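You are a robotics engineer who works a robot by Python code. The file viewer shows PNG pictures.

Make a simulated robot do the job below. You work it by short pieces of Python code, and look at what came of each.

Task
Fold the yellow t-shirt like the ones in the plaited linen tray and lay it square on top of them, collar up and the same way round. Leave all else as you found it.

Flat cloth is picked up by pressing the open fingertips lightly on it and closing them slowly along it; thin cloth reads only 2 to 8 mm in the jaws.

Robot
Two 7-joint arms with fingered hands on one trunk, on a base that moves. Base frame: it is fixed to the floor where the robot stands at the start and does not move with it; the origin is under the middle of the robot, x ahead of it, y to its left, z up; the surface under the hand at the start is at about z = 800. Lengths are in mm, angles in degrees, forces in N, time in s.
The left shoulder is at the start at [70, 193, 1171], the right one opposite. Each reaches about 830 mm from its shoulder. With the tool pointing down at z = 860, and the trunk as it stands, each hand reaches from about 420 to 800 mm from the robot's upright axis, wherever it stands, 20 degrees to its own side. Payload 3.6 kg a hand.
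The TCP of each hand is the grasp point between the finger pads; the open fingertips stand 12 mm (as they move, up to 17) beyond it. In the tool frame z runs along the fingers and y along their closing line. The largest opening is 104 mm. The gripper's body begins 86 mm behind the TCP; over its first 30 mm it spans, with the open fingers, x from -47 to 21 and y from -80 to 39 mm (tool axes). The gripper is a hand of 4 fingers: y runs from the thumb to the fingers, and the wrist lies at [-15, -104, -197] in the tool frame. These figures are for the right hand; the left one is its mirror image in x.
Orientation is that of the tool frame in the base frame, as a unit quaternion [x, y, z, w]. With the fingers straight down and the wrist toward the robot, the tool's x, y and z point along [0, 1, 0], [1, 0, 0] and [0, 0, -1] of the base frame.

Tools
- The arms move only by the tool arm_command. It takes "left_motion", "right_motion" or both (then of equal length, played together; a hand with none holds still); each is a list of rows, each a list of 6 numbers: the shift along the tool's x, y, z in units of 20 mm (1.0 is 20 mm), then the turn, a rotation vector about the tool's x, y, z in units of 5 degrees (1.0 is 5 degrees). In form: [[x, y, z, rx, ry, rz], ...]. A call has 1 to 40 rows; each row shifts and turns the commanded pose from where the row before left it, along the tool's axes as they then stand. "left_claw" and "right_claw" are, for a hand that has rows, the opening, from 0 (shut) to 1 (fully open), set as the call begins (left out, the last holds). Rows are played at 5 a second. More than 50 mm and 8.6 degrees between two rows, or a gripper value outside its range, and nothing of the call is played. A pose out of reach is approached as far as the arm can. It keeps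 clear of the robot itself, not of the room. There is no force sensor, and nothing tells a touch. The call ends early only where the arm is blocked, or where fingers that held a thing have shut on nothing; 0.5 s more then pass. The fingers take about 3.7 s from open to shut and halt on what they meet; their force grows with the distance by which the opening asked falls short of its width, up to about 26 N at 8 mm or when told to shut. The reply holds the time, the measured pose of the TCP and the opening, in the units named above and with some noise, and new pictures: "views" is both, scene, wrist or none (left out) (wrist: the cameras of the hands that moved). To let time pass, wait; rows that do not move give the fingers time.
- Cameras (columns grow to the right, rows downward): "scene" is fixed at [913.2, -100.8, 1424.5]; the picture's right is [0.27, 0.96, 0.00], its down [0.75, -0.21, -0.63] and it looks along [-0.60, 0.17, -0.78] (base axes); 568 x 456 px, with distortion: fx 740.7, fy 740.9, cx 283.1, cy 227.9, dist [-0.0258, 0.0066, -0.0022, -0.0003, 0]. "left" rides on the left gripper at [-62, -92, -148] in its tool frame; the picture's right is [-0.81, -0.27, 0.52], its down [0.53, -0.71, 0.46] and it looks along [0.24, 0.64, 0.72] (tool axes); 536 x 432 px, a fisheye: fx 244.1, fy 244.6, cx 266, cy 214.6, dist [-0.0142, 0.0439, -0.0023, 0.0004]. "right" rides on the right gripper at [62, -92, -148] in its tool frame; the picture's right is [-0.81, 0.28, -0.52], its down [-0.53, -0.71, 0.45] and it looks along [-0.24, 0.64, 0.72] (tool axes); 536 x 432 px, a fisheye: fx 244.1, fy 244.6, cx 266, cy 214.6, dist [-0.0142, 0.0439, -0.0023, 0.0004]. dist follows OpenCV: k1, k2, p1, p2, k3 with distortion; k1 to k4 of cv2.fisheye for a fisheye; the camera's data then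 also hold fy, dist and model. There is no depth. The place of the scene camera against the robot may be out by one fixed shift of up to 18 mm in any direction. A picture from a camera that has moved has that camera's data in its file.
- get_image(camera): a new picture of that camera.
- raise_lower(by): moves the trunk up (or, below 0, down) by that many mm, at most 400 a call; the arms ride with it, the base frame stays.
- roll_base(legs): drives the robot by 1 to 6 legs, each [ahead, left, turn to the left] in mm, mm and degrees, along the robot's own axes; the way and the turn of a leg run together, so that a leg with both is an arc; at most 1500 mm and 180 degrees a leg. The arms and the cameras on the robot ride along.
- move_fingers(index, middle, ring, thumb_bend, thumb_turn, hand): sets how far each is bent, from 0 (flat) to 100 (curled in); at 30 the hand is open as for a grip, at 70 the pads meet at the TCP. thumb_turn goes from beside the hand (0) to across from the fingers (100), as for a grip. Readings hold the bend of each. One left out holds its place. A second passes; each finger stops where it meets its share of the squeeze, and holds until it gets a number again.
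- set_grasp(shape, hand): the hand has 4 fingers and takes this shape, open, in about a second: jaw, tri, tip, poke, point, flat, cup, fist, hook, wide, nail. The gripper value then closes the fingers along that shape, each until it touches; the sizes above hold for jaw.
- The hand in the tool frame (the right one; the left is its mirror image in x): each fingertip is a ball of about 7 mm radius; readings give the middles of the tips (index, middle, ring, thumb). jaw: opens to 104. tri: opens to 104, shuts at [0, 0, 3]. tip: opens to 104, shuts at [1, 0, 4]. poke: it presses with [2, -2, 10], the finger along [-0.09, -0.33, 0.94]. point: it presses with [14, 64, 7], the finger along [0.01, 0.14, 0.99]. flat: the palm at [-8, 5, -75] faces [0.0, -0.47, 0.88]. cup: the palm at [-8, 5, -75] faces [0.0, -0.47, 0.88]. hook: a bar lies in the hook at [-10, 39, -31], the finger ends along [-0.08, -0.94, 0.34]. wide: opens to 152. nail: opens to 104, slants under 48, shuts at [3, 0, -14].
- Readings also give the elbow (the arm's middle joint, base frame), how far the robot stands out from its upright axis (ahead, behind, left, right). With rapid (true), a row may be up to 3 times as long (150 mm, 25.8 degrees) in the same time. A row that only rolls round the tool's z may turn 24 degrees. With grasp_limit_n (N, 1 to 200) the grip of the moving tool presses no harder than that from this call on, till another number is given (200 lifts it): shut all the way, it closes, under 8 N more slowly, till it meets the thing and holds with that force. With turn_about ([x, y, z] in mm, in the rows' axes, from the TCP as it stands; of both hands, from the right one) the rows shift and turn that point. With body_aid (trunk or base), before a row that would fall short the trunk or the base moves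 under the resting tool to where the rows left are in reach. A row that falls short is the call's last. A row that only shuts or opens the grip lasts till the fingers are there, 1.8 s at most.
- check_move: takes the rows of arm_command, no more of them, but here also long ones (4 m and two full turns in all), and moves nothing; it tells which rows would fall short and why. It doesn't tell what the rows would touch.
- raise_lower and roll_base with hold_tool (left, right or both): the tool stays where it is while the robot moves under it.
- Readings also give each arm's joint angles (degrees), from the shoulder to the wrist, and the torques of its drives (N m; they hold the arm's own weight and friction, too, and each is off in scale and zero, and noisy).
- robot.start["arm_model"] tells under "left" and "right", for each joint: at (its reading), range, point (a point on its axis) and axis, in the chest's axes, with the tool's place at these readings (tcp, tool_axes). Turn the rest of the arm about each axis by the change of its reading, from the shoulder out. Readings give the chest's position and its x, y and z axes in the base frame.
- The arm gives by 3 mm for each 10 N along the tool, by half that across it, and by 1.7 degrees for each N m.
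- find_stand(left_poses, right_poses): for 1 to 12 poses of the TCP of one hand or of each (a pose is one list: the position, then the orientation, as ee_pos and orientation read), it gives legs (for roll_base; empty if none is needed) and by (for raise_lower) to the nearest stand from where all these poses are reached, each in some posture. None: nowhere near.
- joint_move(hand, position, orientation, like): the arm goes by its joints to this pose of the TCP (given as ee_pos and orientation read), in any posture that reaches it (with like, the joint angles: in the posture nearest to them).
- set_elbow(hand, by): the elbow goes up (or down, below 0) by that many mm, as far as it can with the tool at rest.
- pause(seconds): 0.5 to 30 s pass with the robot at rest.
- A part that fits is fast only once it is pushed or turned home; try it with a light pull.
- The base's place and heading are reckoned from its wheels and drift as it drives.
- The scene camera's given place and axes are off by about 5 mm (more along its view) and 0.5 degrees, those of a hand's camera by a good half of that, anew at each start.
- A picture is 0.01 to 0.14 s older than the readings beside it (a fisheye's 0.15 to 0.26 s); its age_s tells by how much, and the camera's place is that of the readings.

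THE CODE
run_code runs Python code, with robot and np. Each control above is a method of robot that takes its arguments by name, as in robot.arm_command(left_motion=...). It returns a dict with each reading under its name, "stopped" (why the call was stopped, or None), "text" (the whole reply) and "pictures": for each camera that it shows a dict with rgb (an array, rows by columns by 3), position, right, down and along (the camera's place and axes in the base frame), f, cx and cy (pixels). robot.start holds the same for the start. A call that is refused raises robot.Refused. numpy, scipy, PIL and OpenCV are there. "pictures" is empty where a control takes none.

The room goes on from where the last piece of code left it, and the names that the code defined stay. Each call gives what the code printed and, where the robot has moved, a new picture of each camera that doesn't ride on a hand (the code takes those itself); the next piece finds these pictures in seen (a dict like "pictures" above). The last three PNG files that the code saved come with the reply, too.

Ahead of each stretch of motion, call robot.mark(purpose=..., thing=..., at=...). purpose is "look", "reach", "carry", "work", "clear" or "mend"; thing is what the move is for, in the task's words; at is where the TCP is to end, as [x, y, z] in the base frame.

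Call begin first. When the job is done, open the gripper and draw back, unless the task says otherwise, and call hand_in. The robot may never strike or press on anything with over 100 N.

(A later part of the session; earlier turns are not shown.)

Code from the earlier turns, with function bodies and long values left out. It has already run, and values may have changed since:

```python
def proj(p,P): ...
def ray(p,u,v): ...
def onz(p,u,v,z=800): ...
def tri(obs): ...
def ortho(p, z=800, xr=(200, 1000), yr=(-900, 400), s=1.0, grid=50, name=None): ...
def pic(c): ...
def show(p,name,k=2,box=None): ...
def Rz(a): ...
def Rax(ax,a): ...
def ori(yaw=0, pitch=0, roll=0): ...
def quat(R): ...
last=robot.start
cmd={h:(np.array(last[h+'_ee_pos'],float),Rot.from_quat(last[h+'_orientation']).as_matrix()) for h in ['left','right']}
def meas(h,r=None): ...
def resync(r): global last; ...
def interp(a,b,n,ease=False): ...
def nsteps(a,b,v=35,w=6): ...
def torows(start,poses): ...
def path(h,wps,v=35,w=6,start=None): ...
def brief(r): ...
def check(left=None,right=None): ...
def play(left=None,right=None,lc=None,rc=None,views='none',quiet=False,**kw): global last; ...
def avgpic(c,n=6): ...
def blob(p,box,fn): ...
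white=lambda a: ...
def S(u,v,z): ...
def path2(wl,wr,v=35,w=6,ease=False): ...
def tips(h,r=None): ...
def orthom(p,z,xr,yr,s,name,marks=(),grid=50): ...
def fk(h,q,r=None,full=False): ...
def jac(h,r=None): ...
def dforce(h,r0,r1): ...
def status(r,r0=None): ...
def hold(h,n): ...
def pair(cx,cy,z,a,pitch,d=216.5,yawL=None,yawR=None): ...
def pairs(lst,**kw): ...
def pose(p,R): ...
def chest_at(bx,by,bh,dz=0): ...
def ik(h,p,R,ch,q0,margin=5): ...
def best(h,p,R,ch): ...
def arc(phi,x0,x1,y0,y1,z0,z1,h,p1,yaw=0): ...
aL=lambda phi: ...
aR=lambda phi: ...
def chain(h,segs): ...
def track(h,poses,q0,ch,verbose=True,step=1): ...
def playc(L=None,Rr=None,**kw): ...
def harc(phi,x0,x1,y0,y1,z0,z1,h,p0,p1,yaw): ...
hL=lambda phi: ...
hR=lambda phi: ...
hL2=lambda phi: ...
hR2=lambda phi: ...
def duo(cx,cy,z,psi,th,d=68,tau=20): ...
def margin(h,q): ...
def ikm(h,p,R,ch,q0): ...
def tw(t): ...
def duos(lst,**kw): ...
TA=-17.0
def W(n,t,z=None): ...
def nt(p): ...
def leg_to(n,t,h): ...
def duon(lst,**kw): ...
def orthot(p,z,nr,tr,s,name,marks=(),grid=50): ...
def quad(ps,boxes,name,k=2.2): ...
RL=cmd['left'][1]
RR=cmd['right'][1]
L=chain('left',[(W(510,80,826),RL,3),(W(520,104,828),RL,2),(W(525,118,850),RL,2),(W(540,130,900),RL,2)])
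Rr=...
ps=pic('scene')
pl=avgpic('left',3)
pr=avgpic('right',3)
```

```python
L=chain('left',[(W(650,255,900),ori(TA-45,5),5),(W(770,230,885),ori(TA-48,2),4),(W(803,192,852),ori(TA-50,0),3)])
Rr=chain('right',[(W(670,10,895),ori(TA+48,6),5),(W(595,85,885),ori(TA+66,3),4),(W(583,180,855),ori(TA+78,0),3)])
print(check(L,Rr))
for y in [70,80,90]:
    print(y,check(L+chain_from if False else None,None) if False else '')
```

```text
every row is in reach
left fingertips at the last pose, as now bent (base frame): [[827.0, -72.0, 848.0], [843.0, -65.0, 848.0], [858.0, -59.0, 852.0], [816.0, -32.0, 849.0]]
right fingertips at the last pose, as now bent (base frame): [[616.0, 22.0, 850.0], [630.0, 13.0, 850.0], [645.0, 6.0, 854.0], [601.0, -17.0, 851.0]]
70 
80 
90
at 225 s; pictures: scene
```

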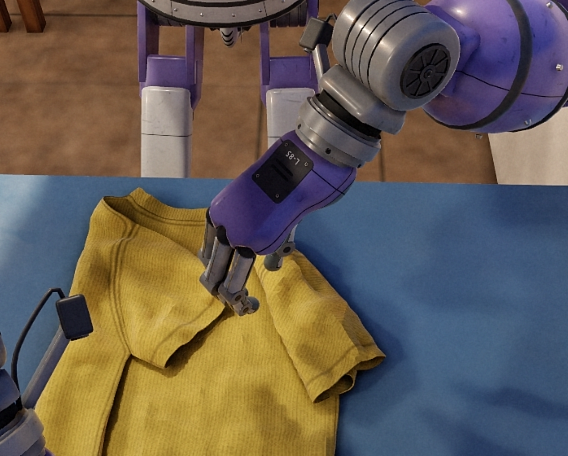

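```python
Lf=chain('left',[(W(650,255,900),ori(TA-45,5),5),(W(770,230,885),ori(TA-48,2),4),(W(803,192,852),ori(TA-50,0),3),(W(803,189,811),ori(TA-50),2),(W(803,170,855),ori(TA-50),3),(W(803,120,862),ori(TA-50),3),(W(803,62,824),ori(TA-50),4)])
Rf=chain('right',[(W(670,10,895),ori(TA+48,6),5),(W(595,85,885),ori(TA+66,3),4),(W(583,180,855),ori(TA+78,0),3),(W(583,182,814),ori(TA+78),2),(W(575,150,855),ori(TA+66),3),(W(550,80,860),ori(TA+48),3),(W(510,5,832),ori(TA+20,5),4)])
t=check(Lf,Rf);print(t)
if t.startswith('every'):
    robot.mark(purpose='reach',thing='yellow t-shirt: left hem corner and left sleeve',at=W(803,189,811).tolist())
    r=playc(L,Rr,lc=0.41,rc=0.25)
    ps=pic('scene');pl=avgpic('left',3);pr=avgpic('right',3)
    mk=[W(583,182,812),W(803,189,806)]
    orthot(ps,812,(320,700),(-100,300),2.4,'a.png',mk)
    orthot(pl,805,(650,900),(50,300),3.4,'b.png',mk)
    orthot(pr,812,(400,700),(50,300),3,'c.png',mk)
```

```text
every row is in reach
left fingertips at the last pose, as now bent (base frame): [[789.0, -196.0, 820.0], [804.0, -190.0, 820.0], [820.0, -183.0, 824.0], [778.0, -156.0, 821.0]]
right fingertips at the last pose, as now bent (base frame): [[510.0, -138.0, 829.0], [511.0, -155.0, 829.0], [512.0, -170.0, 833.0], [469.0, -146.0, 827.0]]
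t=228.2 stopped=None
 left: [825.4 -51.6 852. ] err=[ 1.4 -0.4  0. ] ang=0.3 open=41.8 elbow=[539.0, 178.0, 1048.0] q=[89.7, 16.8, -40.6, 44.0, 66.4, -65.5, -41.6]
 right: [611.1   1.5 854.7] err=[ 0.9 -0.2 -0.3] ang=0.2 open=26.2 elbow=[420.0, -316.0, 1161.0] q=[117.8, 14.2, -112.0, 92.1, 89.2, -31.1, -0.1]
 base=[127.1, 31.6, -17.1] chest=[178.1, 11.4, 1181.3]
at 228 s; pictures: scene, a.png, b.png, c.png
```

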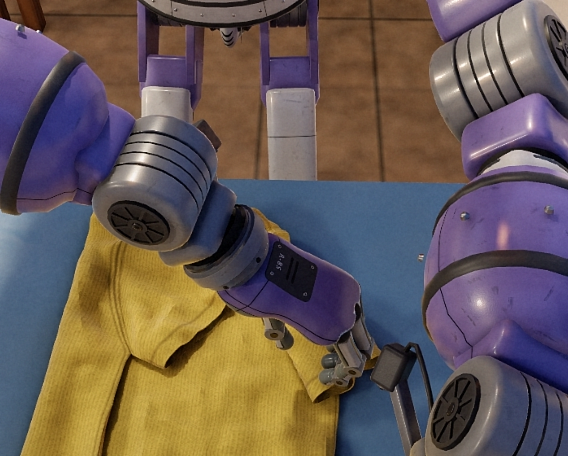

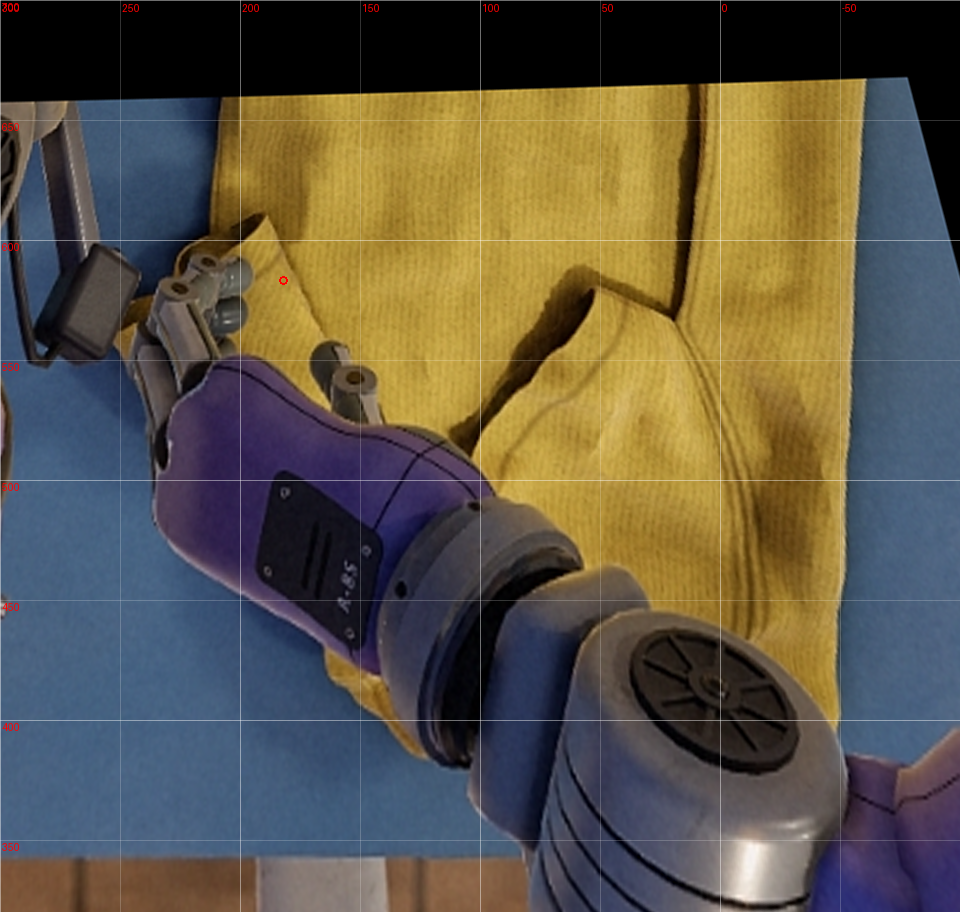

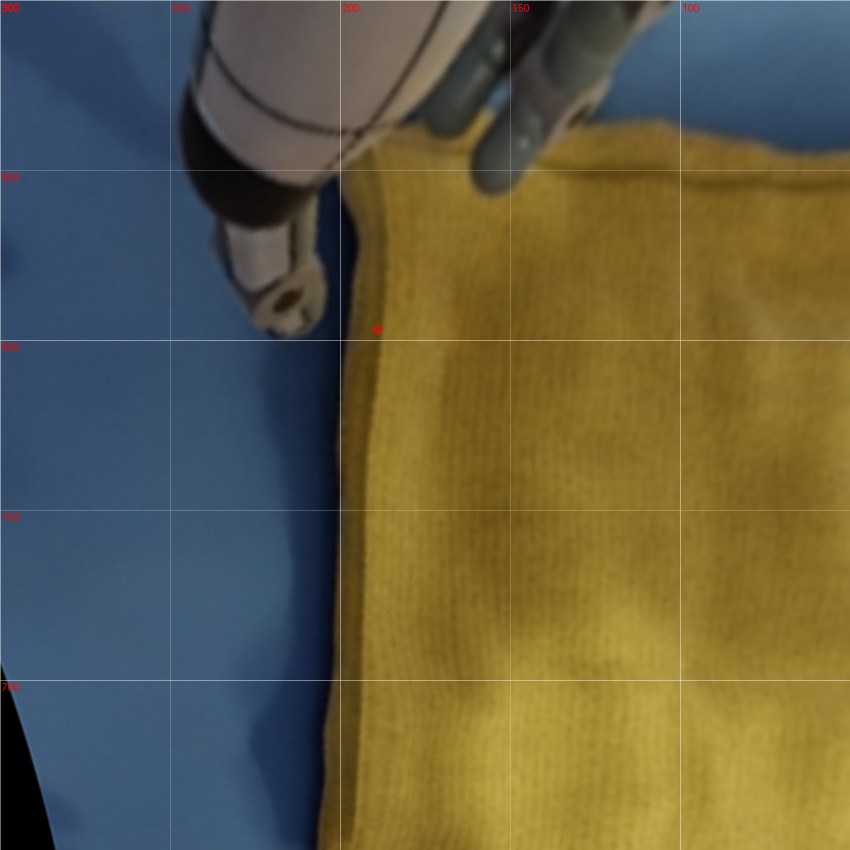

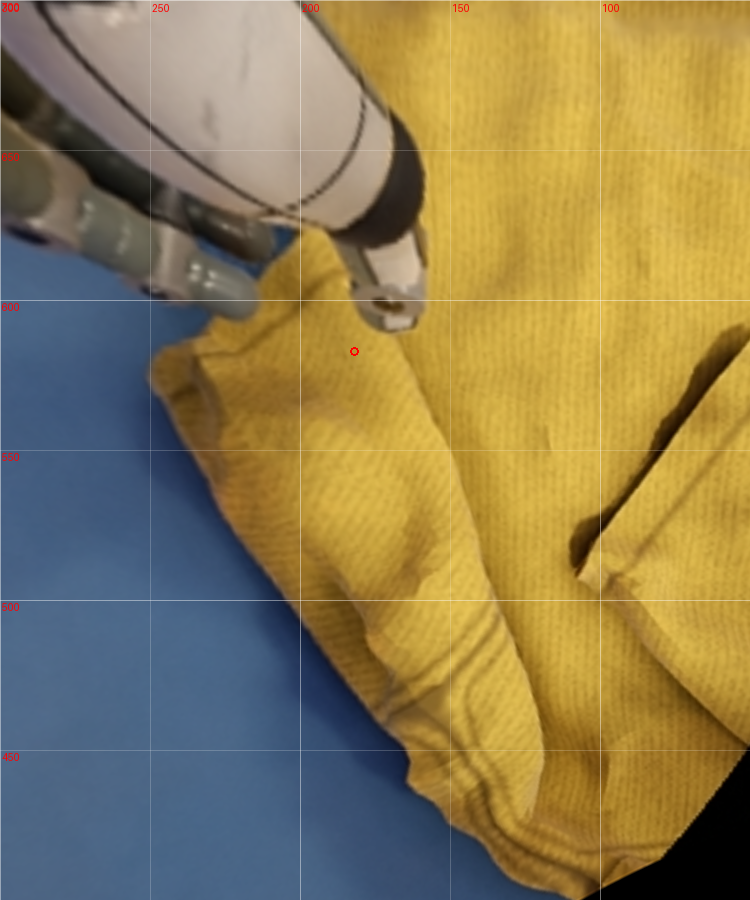

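```python
RL=ori(TA-50);RR=ori(TA+78)
L=chain('left',[(W(810,187,824),RL,2),(W(810,186,811),RL,2)])
Rr=chain('right',[(W(590,182,826),RR,2),(W(590,182,814),RR,2)])
r0=last
r=playc(L,Rr,quiet=True)
if r:
    status(r,r0)
    r=play([cmd['left']]*9,[cmd['right']]*9,lc=0,rc=0,quiet=True)
    status(r,r0)
    robot.mark(purpose='work',thing='yellow t-shirt: fold the left side in',at=W(810,62,824).tolist())
    L=chain('left',[(W(810,183,830),RL,2),(W(810,168,852),RL,2)])
    Rr=chain('right',[(W(589,178,830),RR,2),(W(585,152,850),ori(TA+68),2)])
    r=playc(L,Rr)
    ps=pic('scene');pl=avgpic('left',3);pr=avgpic('right',3)
    show(ps,'a.png',2);show(pl,'b.png',2);show(pr,'c.png',2)
```

```text
left [830.5 -59.4 812.9] err [ 1.5 -0.5  1.9] open 41.8 tipz [808.9 809.3 813.7 809.8] F [0.7 0.5 2.8]
  right [618.7   1.2 815.2] err [ 1.3 -0.3  1.2] open 26.2 tipz [810.6 811.3 815.1 812.5] F [-1.4 -1.7  5.3]
  left [830.3 -59.8 813.9] err [ 1.3 -0.9  2.9] open 0.0 tipz [808.3 808.6 814.2 810.3] F [1.1 1.  4. ]
  right [619.4   0.9 815.9] err [ 2.  -0.6  1.9] open 0.0 tipz [811.1 811.2 815.9 811.3] F [ 0.1 -2.5  6. ]
t=235.7 stopped=None
 left: [824.6 -75.8 851.7] err=[ 0.9  0.4 -0.3] ang=0.2 open=0.0 elbow=[539.0, 156.0, 1055.0] q=[91.0, 13.0, -40.6, 39.8, 64.7, -64.0, -41.6]
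 right: [604.7 -26.  849.2] err=[ 0.8 -0.3 -0.8] ang=0.3 open=0.0 elbow=[407.0, -338.0, 1166.0] q=[118.6, 18.7, -114.6, 98.9, 71.1, -30.4, 23.8]
 base=[127.1, 31.6, -17.1] chest=[177.9, 11.5, 1182.7]
at 236 s; pictures: scene, a.png, b.png, c.png
```

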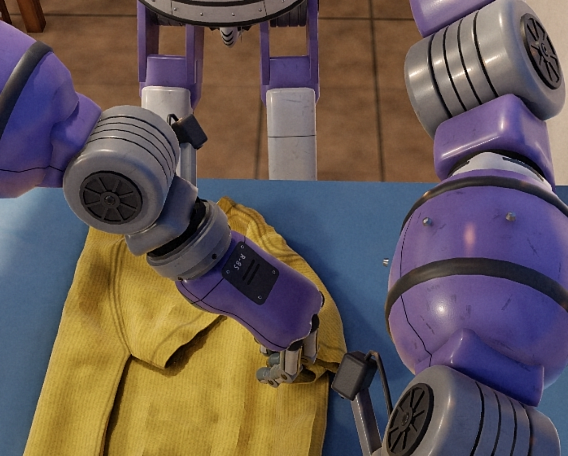

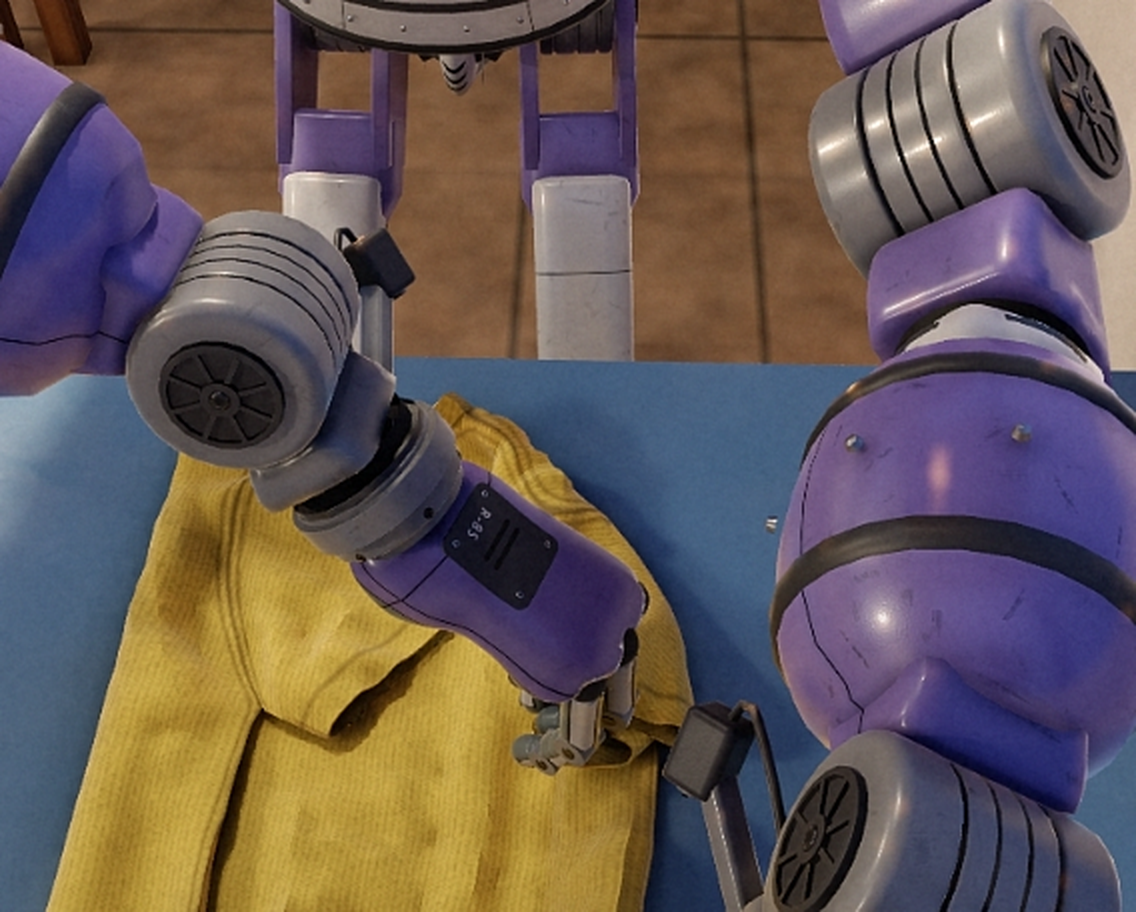

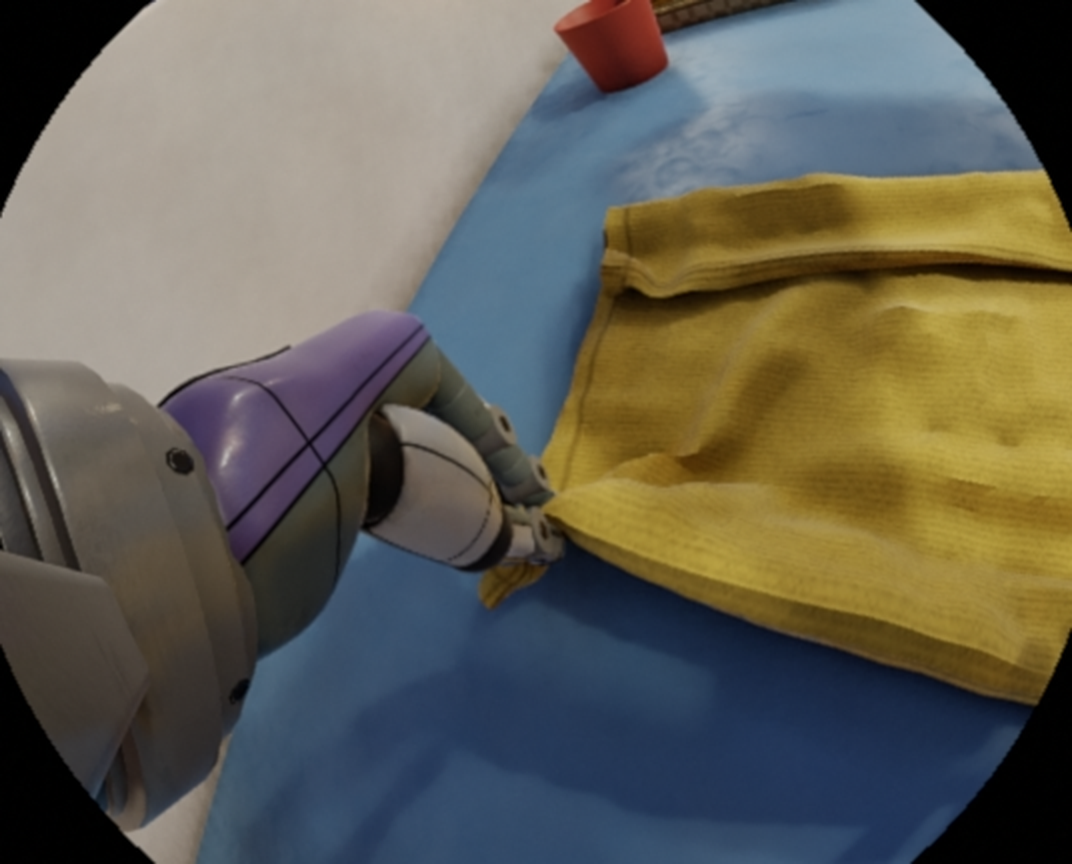

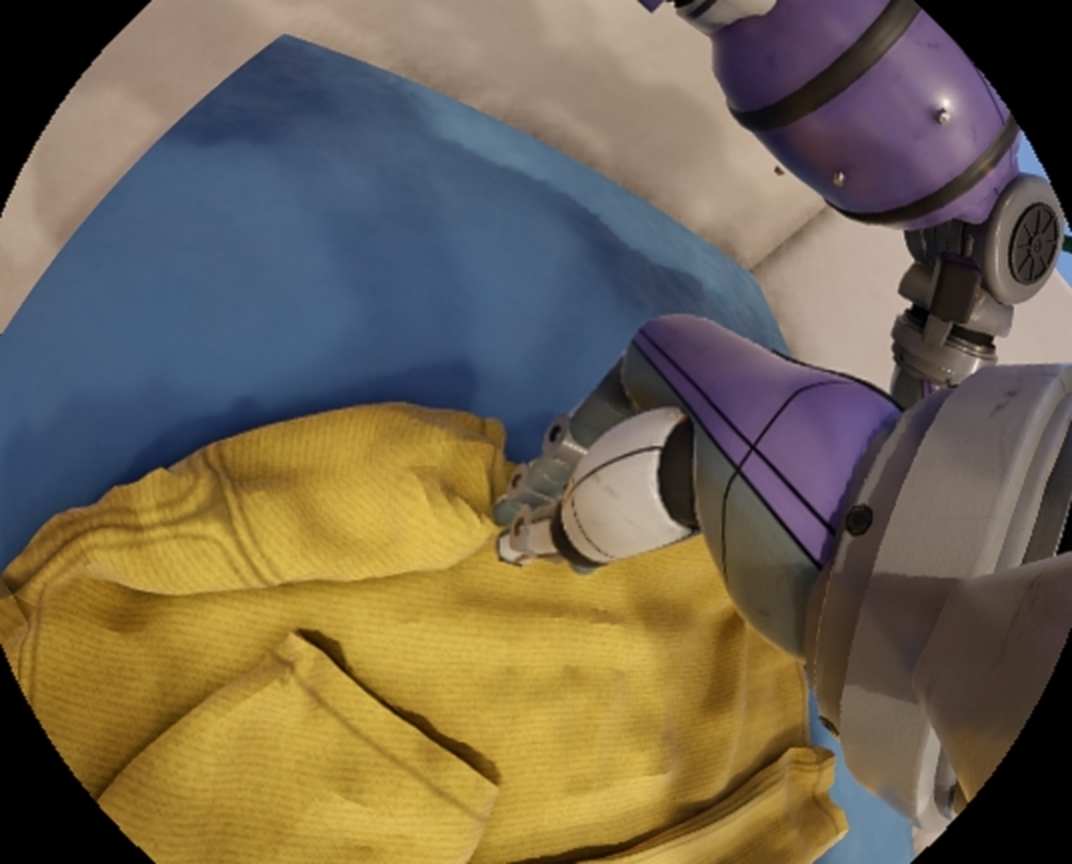

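```python
RL=ori(TA-50)
L=chain('left',[(W(810,135,866),RL,3),(W(810,100,860),RL,3)])
Rr=chain('right',[(W(565,95,864),ori(TA+52,2),3),(W(528,40,856),ori(TA+34,5),3)])
r=playc(L,Rr)
ps=pic('scene');pl=avgpic('left',3);pr=avgpic('right',3)
orthot(ps,808,(320,700),(-150,300),2.2,'a.png')
orthot(pl,806,(550,900),(-150,300),2.2,'b.png')
orthot(pr,808,(320,700),(-150,300),2.2,'c.png')
```

```text
t=237.4 stopped=None
 left: [ 804.6 -141.   859.7] err=[ 0.8  0.2 -0.3] ang=0.2 open=0.0 elbow=[535.0, 118.0, 1060.0] q=[92.8, 6.2, -42.7, 38.5, 60.6, -62.3, -35.0]
 right: [ 516.9 -117.2  855. ] err=[ 0.3 -1.1 -1. ] ang=0.4 open=0.0 elbow=[314.0, -432.0, 1116.0] q=[106.8, 42.7, -107.8, 132.4, 24.6, -60.6, 75.7]
 base=[127.1, 31.6, -17.1] chest=[178.0, 11.4, 1181.5]
at 238 s; pictures: scene, a.png, b.png, c.png
```

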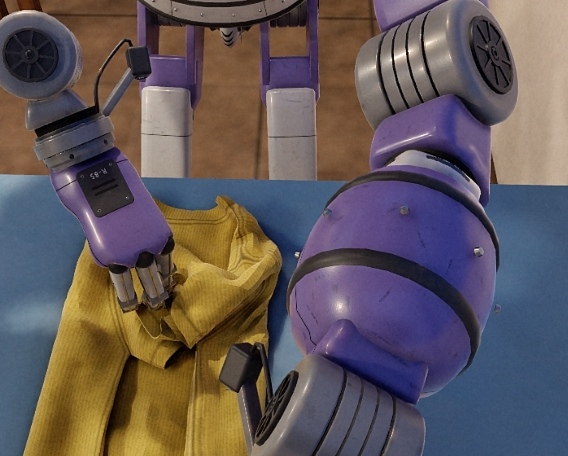

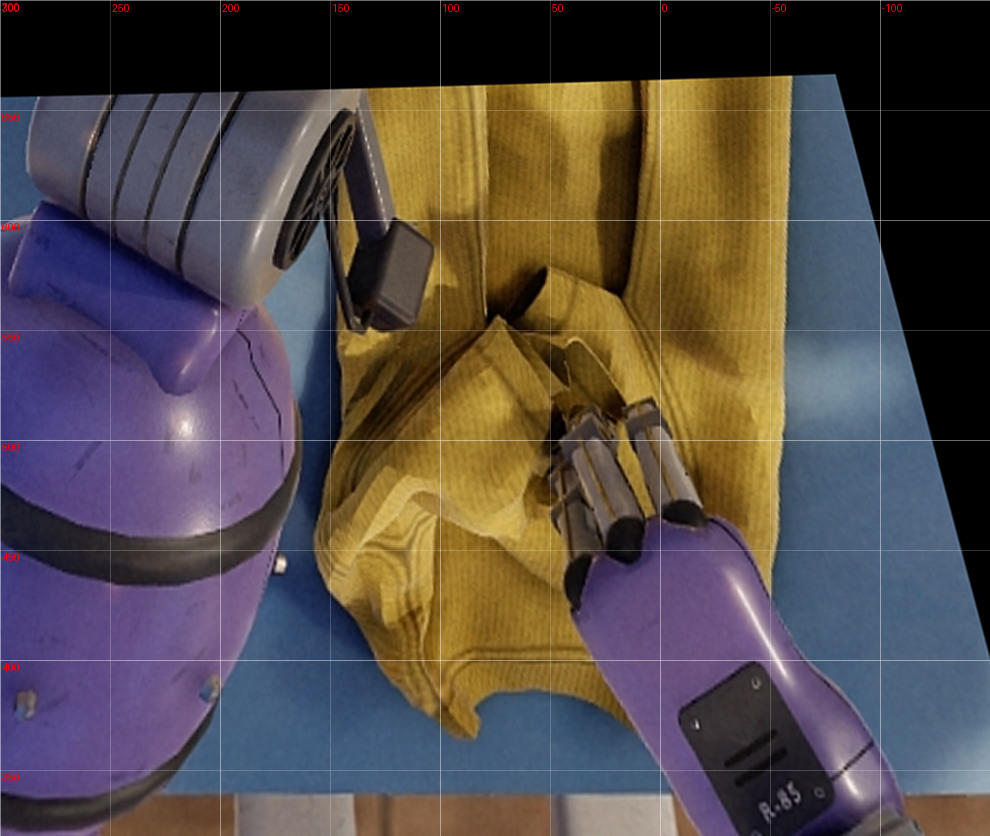

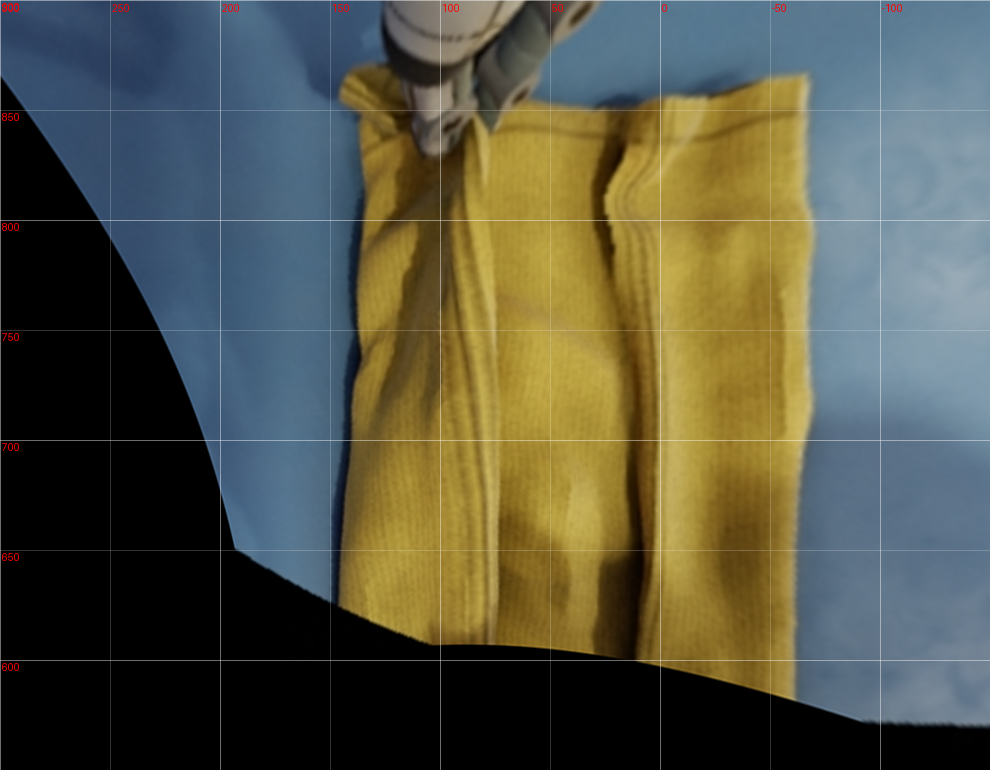

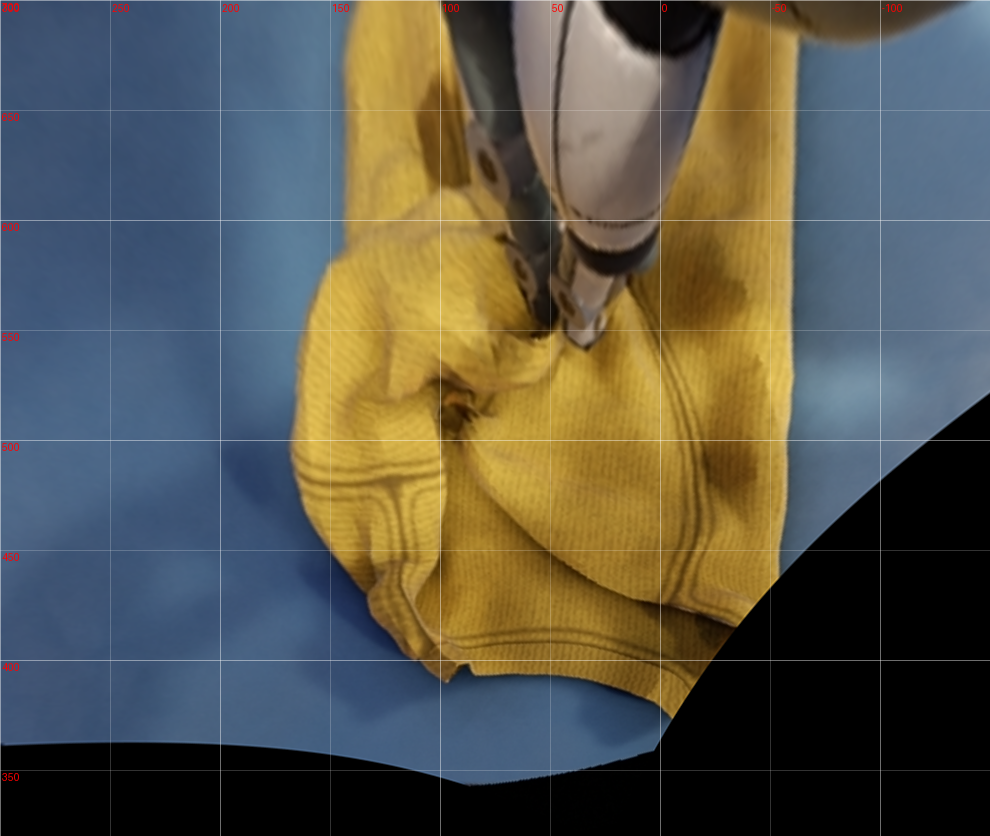

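```python
RL=ori(TA-50)
L=chain('left',[(W(812,84,845),RL,2),(W(813,74,828),RL,3)])
Rr=chain('right',[(W(505,18,850),ori(TA+28,4),2),(W(492,2,838),ori(TA+24,2),3)])
r=playc(L,Rr)
ps=pic('scene');pl=avgpic('left',3);pr=avgpic('right',3)
orthot(ps,808,(320,700),(-150,300),2.2,'a.png')
orthot(pl,806,(550,900),(-150,300),2.2,'b.png')
orthot(pr,808,(320,700),(-150,300),2.2,'c.png')
```

```text
t=238.9 stopped=None
 left: [ 798.9 -166.4  827. ] err=[-0.2  0.5 -1. ] ang=0.2 open=0.0 elbow=[526.0, 82.0, 1068.0] q=[94.3, -0.7, -42.0, 25.2, 61.0, -55.9, -41.0]
 right: [ 471.7 -142.5  836.9] err=[ 0.6 -0.6 -1.1] ang=0.3 open=0.0 elbow=[290.0, -442.0, 1097.0] q=[101.4, 46.8, -108.4, 139.0, 20.0, -71.5, 83.2]
 base=[127.1, 31.6, -17.1] chest=[178.1, 11.5, 1181.6]
at 240 s; pictures: scene, a.png, b.png, c.png
```

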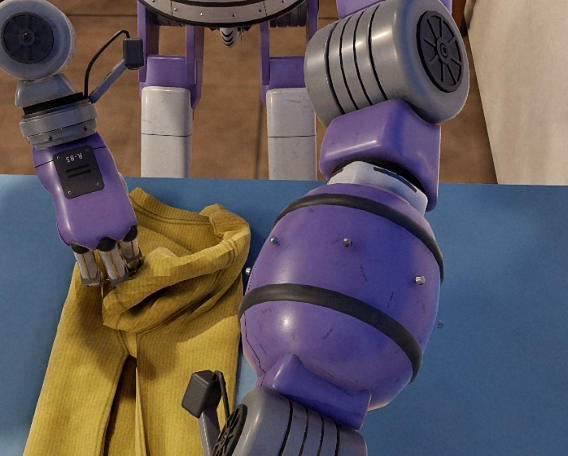

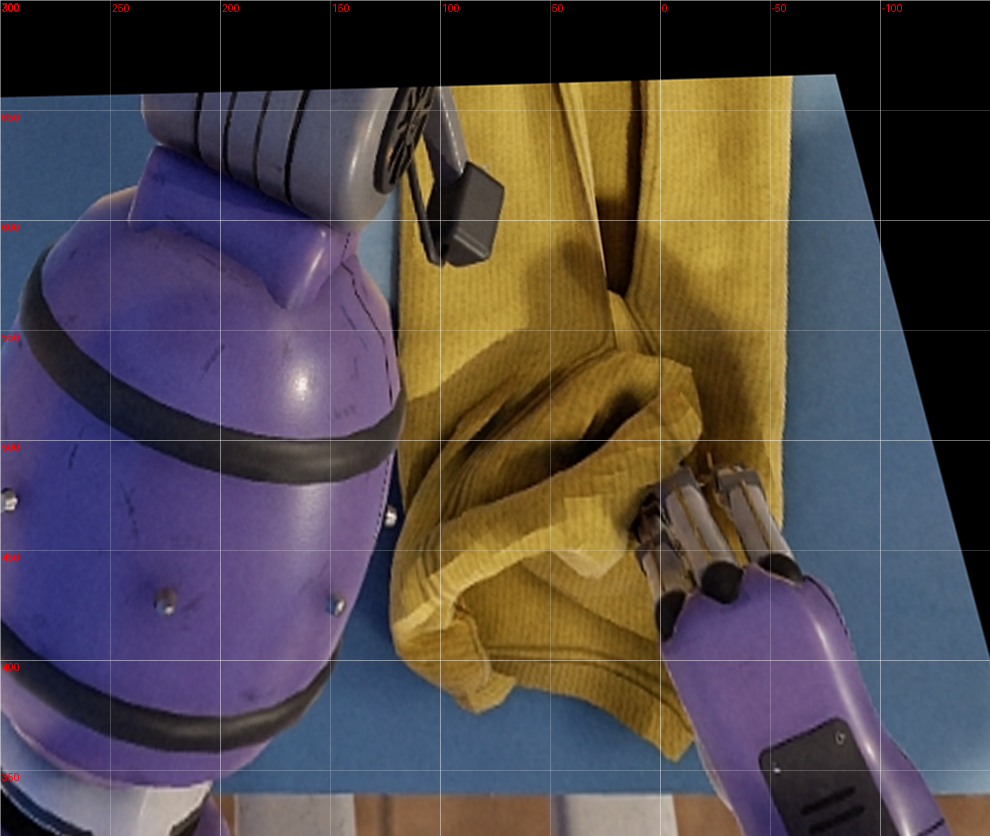

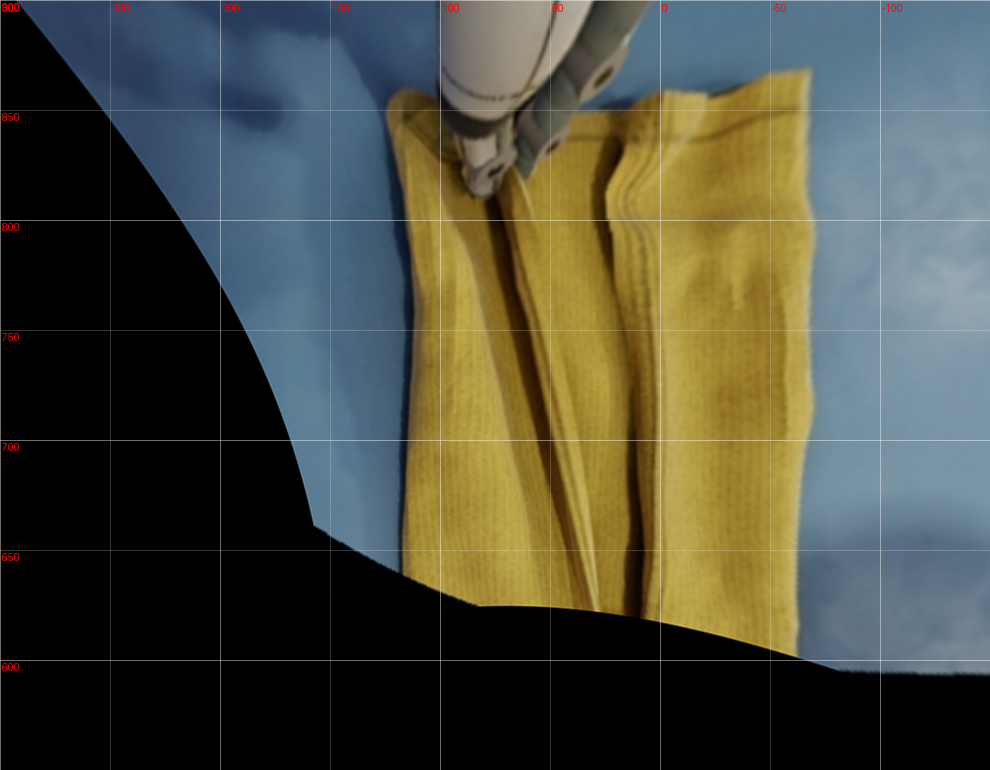

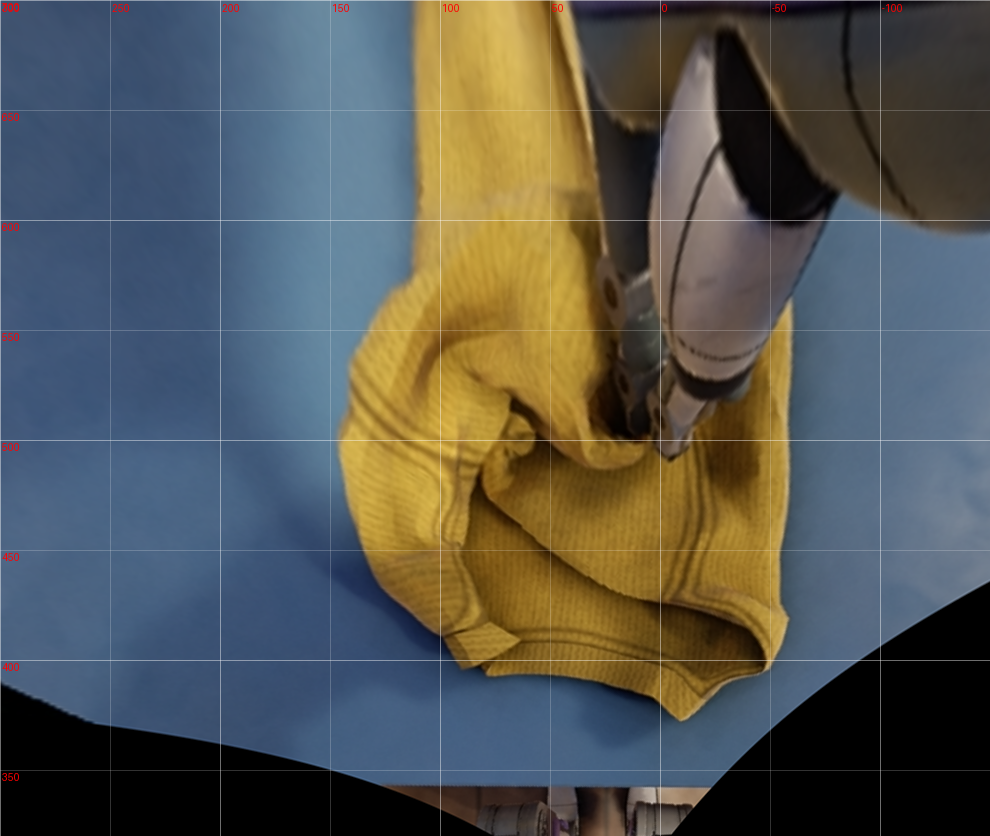

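```python
ps=avgpic('scene',6);pr=avgpic('right',6);pl=avgpic('left',6)
show(ps,'a.png',5,(50,170,280,390))
show(pr,'b.png',3.5,(0,150,330,400))
show(pl,'c.png',2)
```

```text
at 244 s; pictures: a.png, b.png, c.png
```

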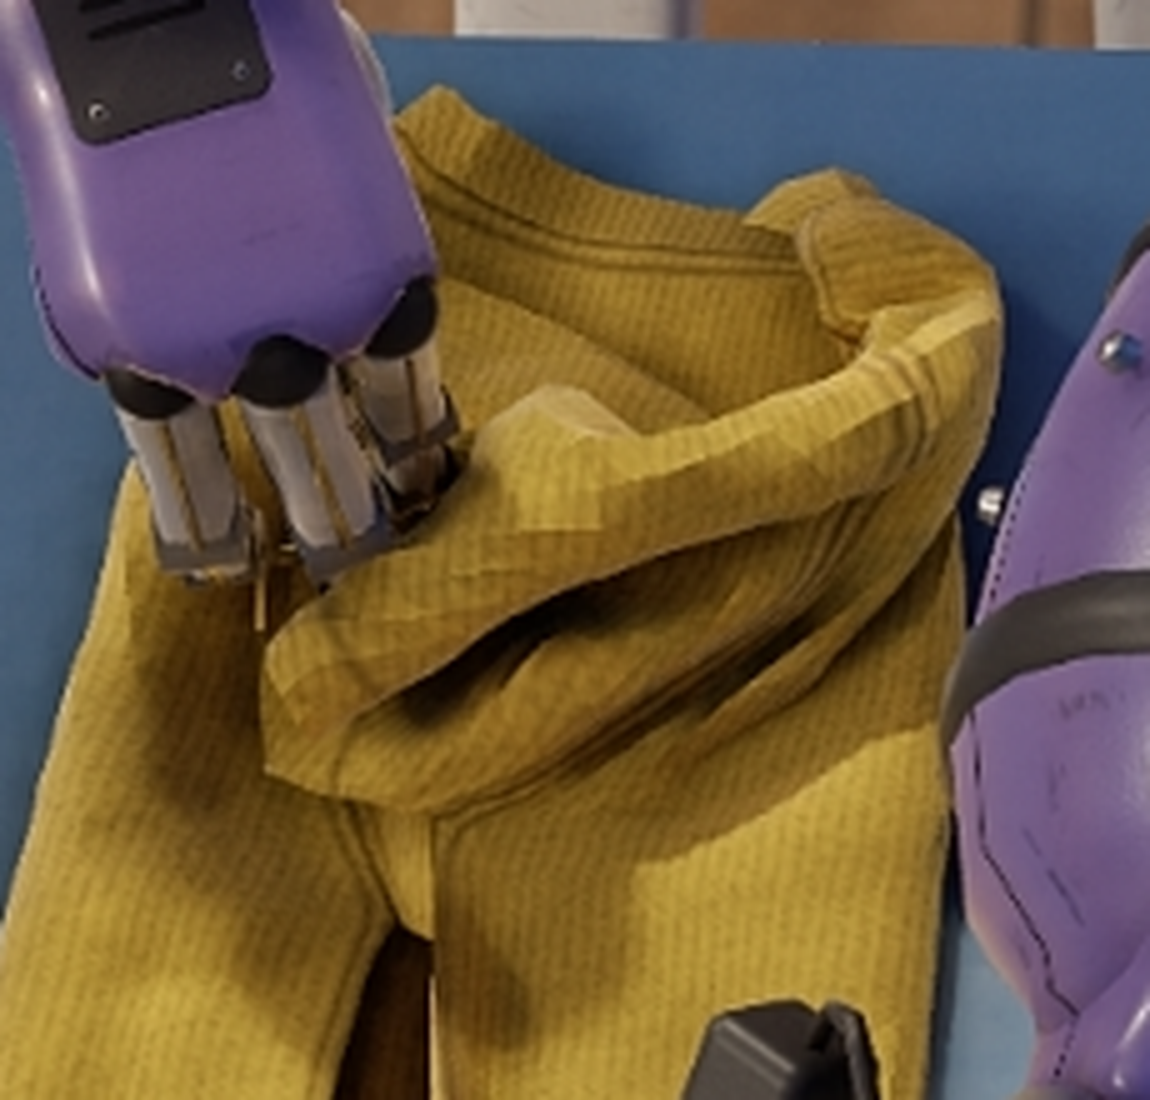

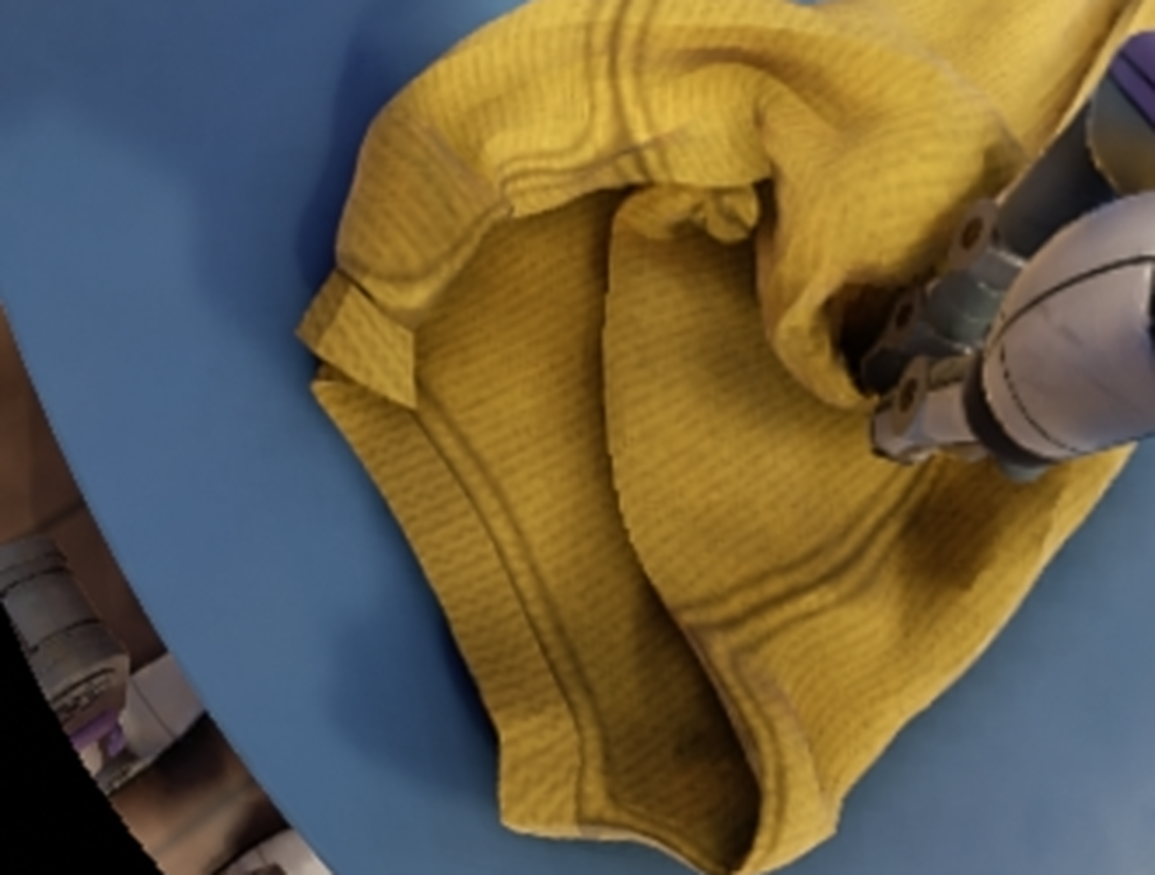

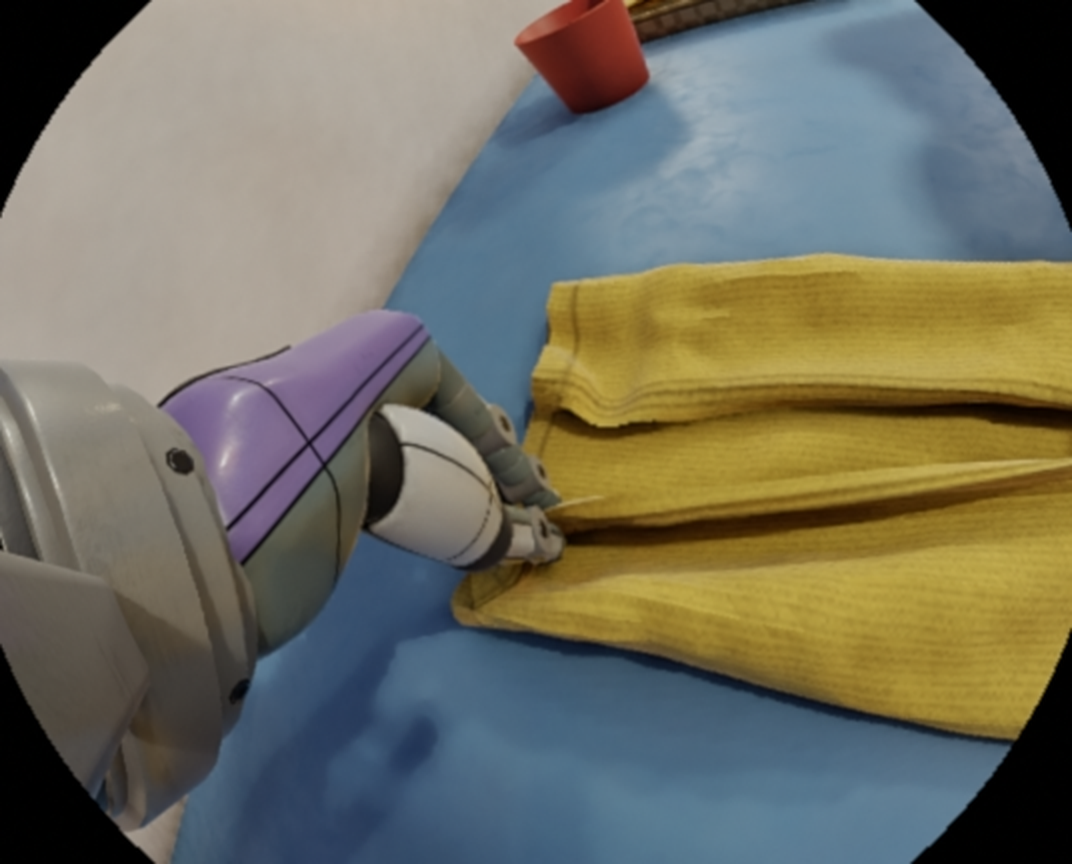

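```python
print({h:(np.round(nt(cmd[h][0]),1)) for h in cmd}, last['t'], last['left_opening'], last['right_opening'])
RL=ori(TA-50)
for yaw in [70,80,90]:
  for tend,nend in [(265,503),(280,505)]:
    L=chain('left',[(W(808,110,858),RL,3),(W(807,160,860),RL,4),(W(808,186,825),RL,4)])
    Rr=chain('right',[(W(522,70,880),ori(TA+42,3),3),(W(518,190,885),ori(TA+yaw-10,2),4),(W(nend,tend,832),ori(TA+yaw,0),4)])
    print(yaw,tend,check(L,Rr).split('\n')[0])
```

```text
{'left': array([813.,  74., 828.]), 'right': array([492.,   2., 838.])} 238.9 0.0 0.0
70 265 every row is in reach
70 280 every row is in reach
80 265 every row is in reach
80 280 every row is in reach
90 265 every row is in reach
90 280 every row is in reach
at 244 s; pictures: scene
```

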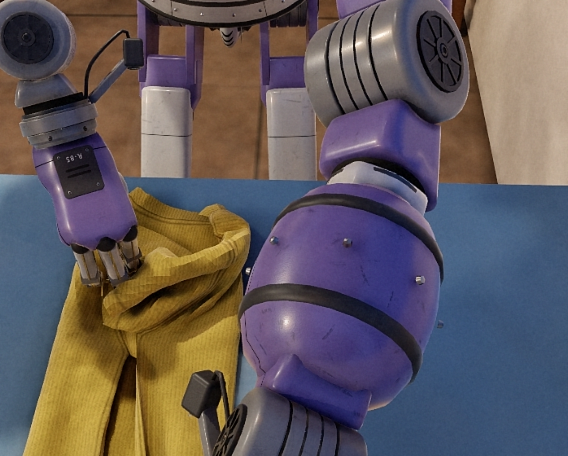

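```python
robot.mark(purpose='mend',thing='yellow t-shirt: open the creased left shoulder',at=W(503,262,838).tolist())
L=chain('left',[(W(806,100,856),RL,3),(W(805,135,864),RL,3),(W(806,160,856),RL,3),(W(808,178,836),RL,3)])
Rr=chain('right',[(W(518,55,890),ori(TA+40,3),3),(W(515,135,922),ori(TA+58,2),3),(W(508,215,895),ori(TA+74,0),3),(W(503,262,838),ori(TA+85,0),3)])
r=playc(L,Rr)
ps=pic('scene');pl=avgpic('left',3);pr=avgpic('right',3)
show(pr,'a.png',2)
orthot(pl,806,(500,900),(-150,300),2.2,'b.png')
orthot(pr,806,(320,700),(-100,350),2.2,'c.png')
```

```text
t=246.8 stopped=None
 left: [825.6 -65.7 835.3] err=[ 0.9  0.3 -0.7] ang=0.2 open=0.0 elbow=[538.0, 161.0, 1049.0] q=[90.2, 13.8, -41.4, 38.5, 66.6, -62.4, -43.8]
 right: [557.9 103.3 836.7] err=[ 0.3 -0.2 -1.3] ang=0.3 open=0.0 elbow=[440.0, -255.0, 1135.1] q=[112.7, 2.3, -110.1, 93.4, 74.5, -33.5, 14.0]
 base=[127.1, 31.6, -17.1] chest=[177.9, 11.4, 1181.8]
at 247 s; pictures: scene, a.png, b.png, c.png
```

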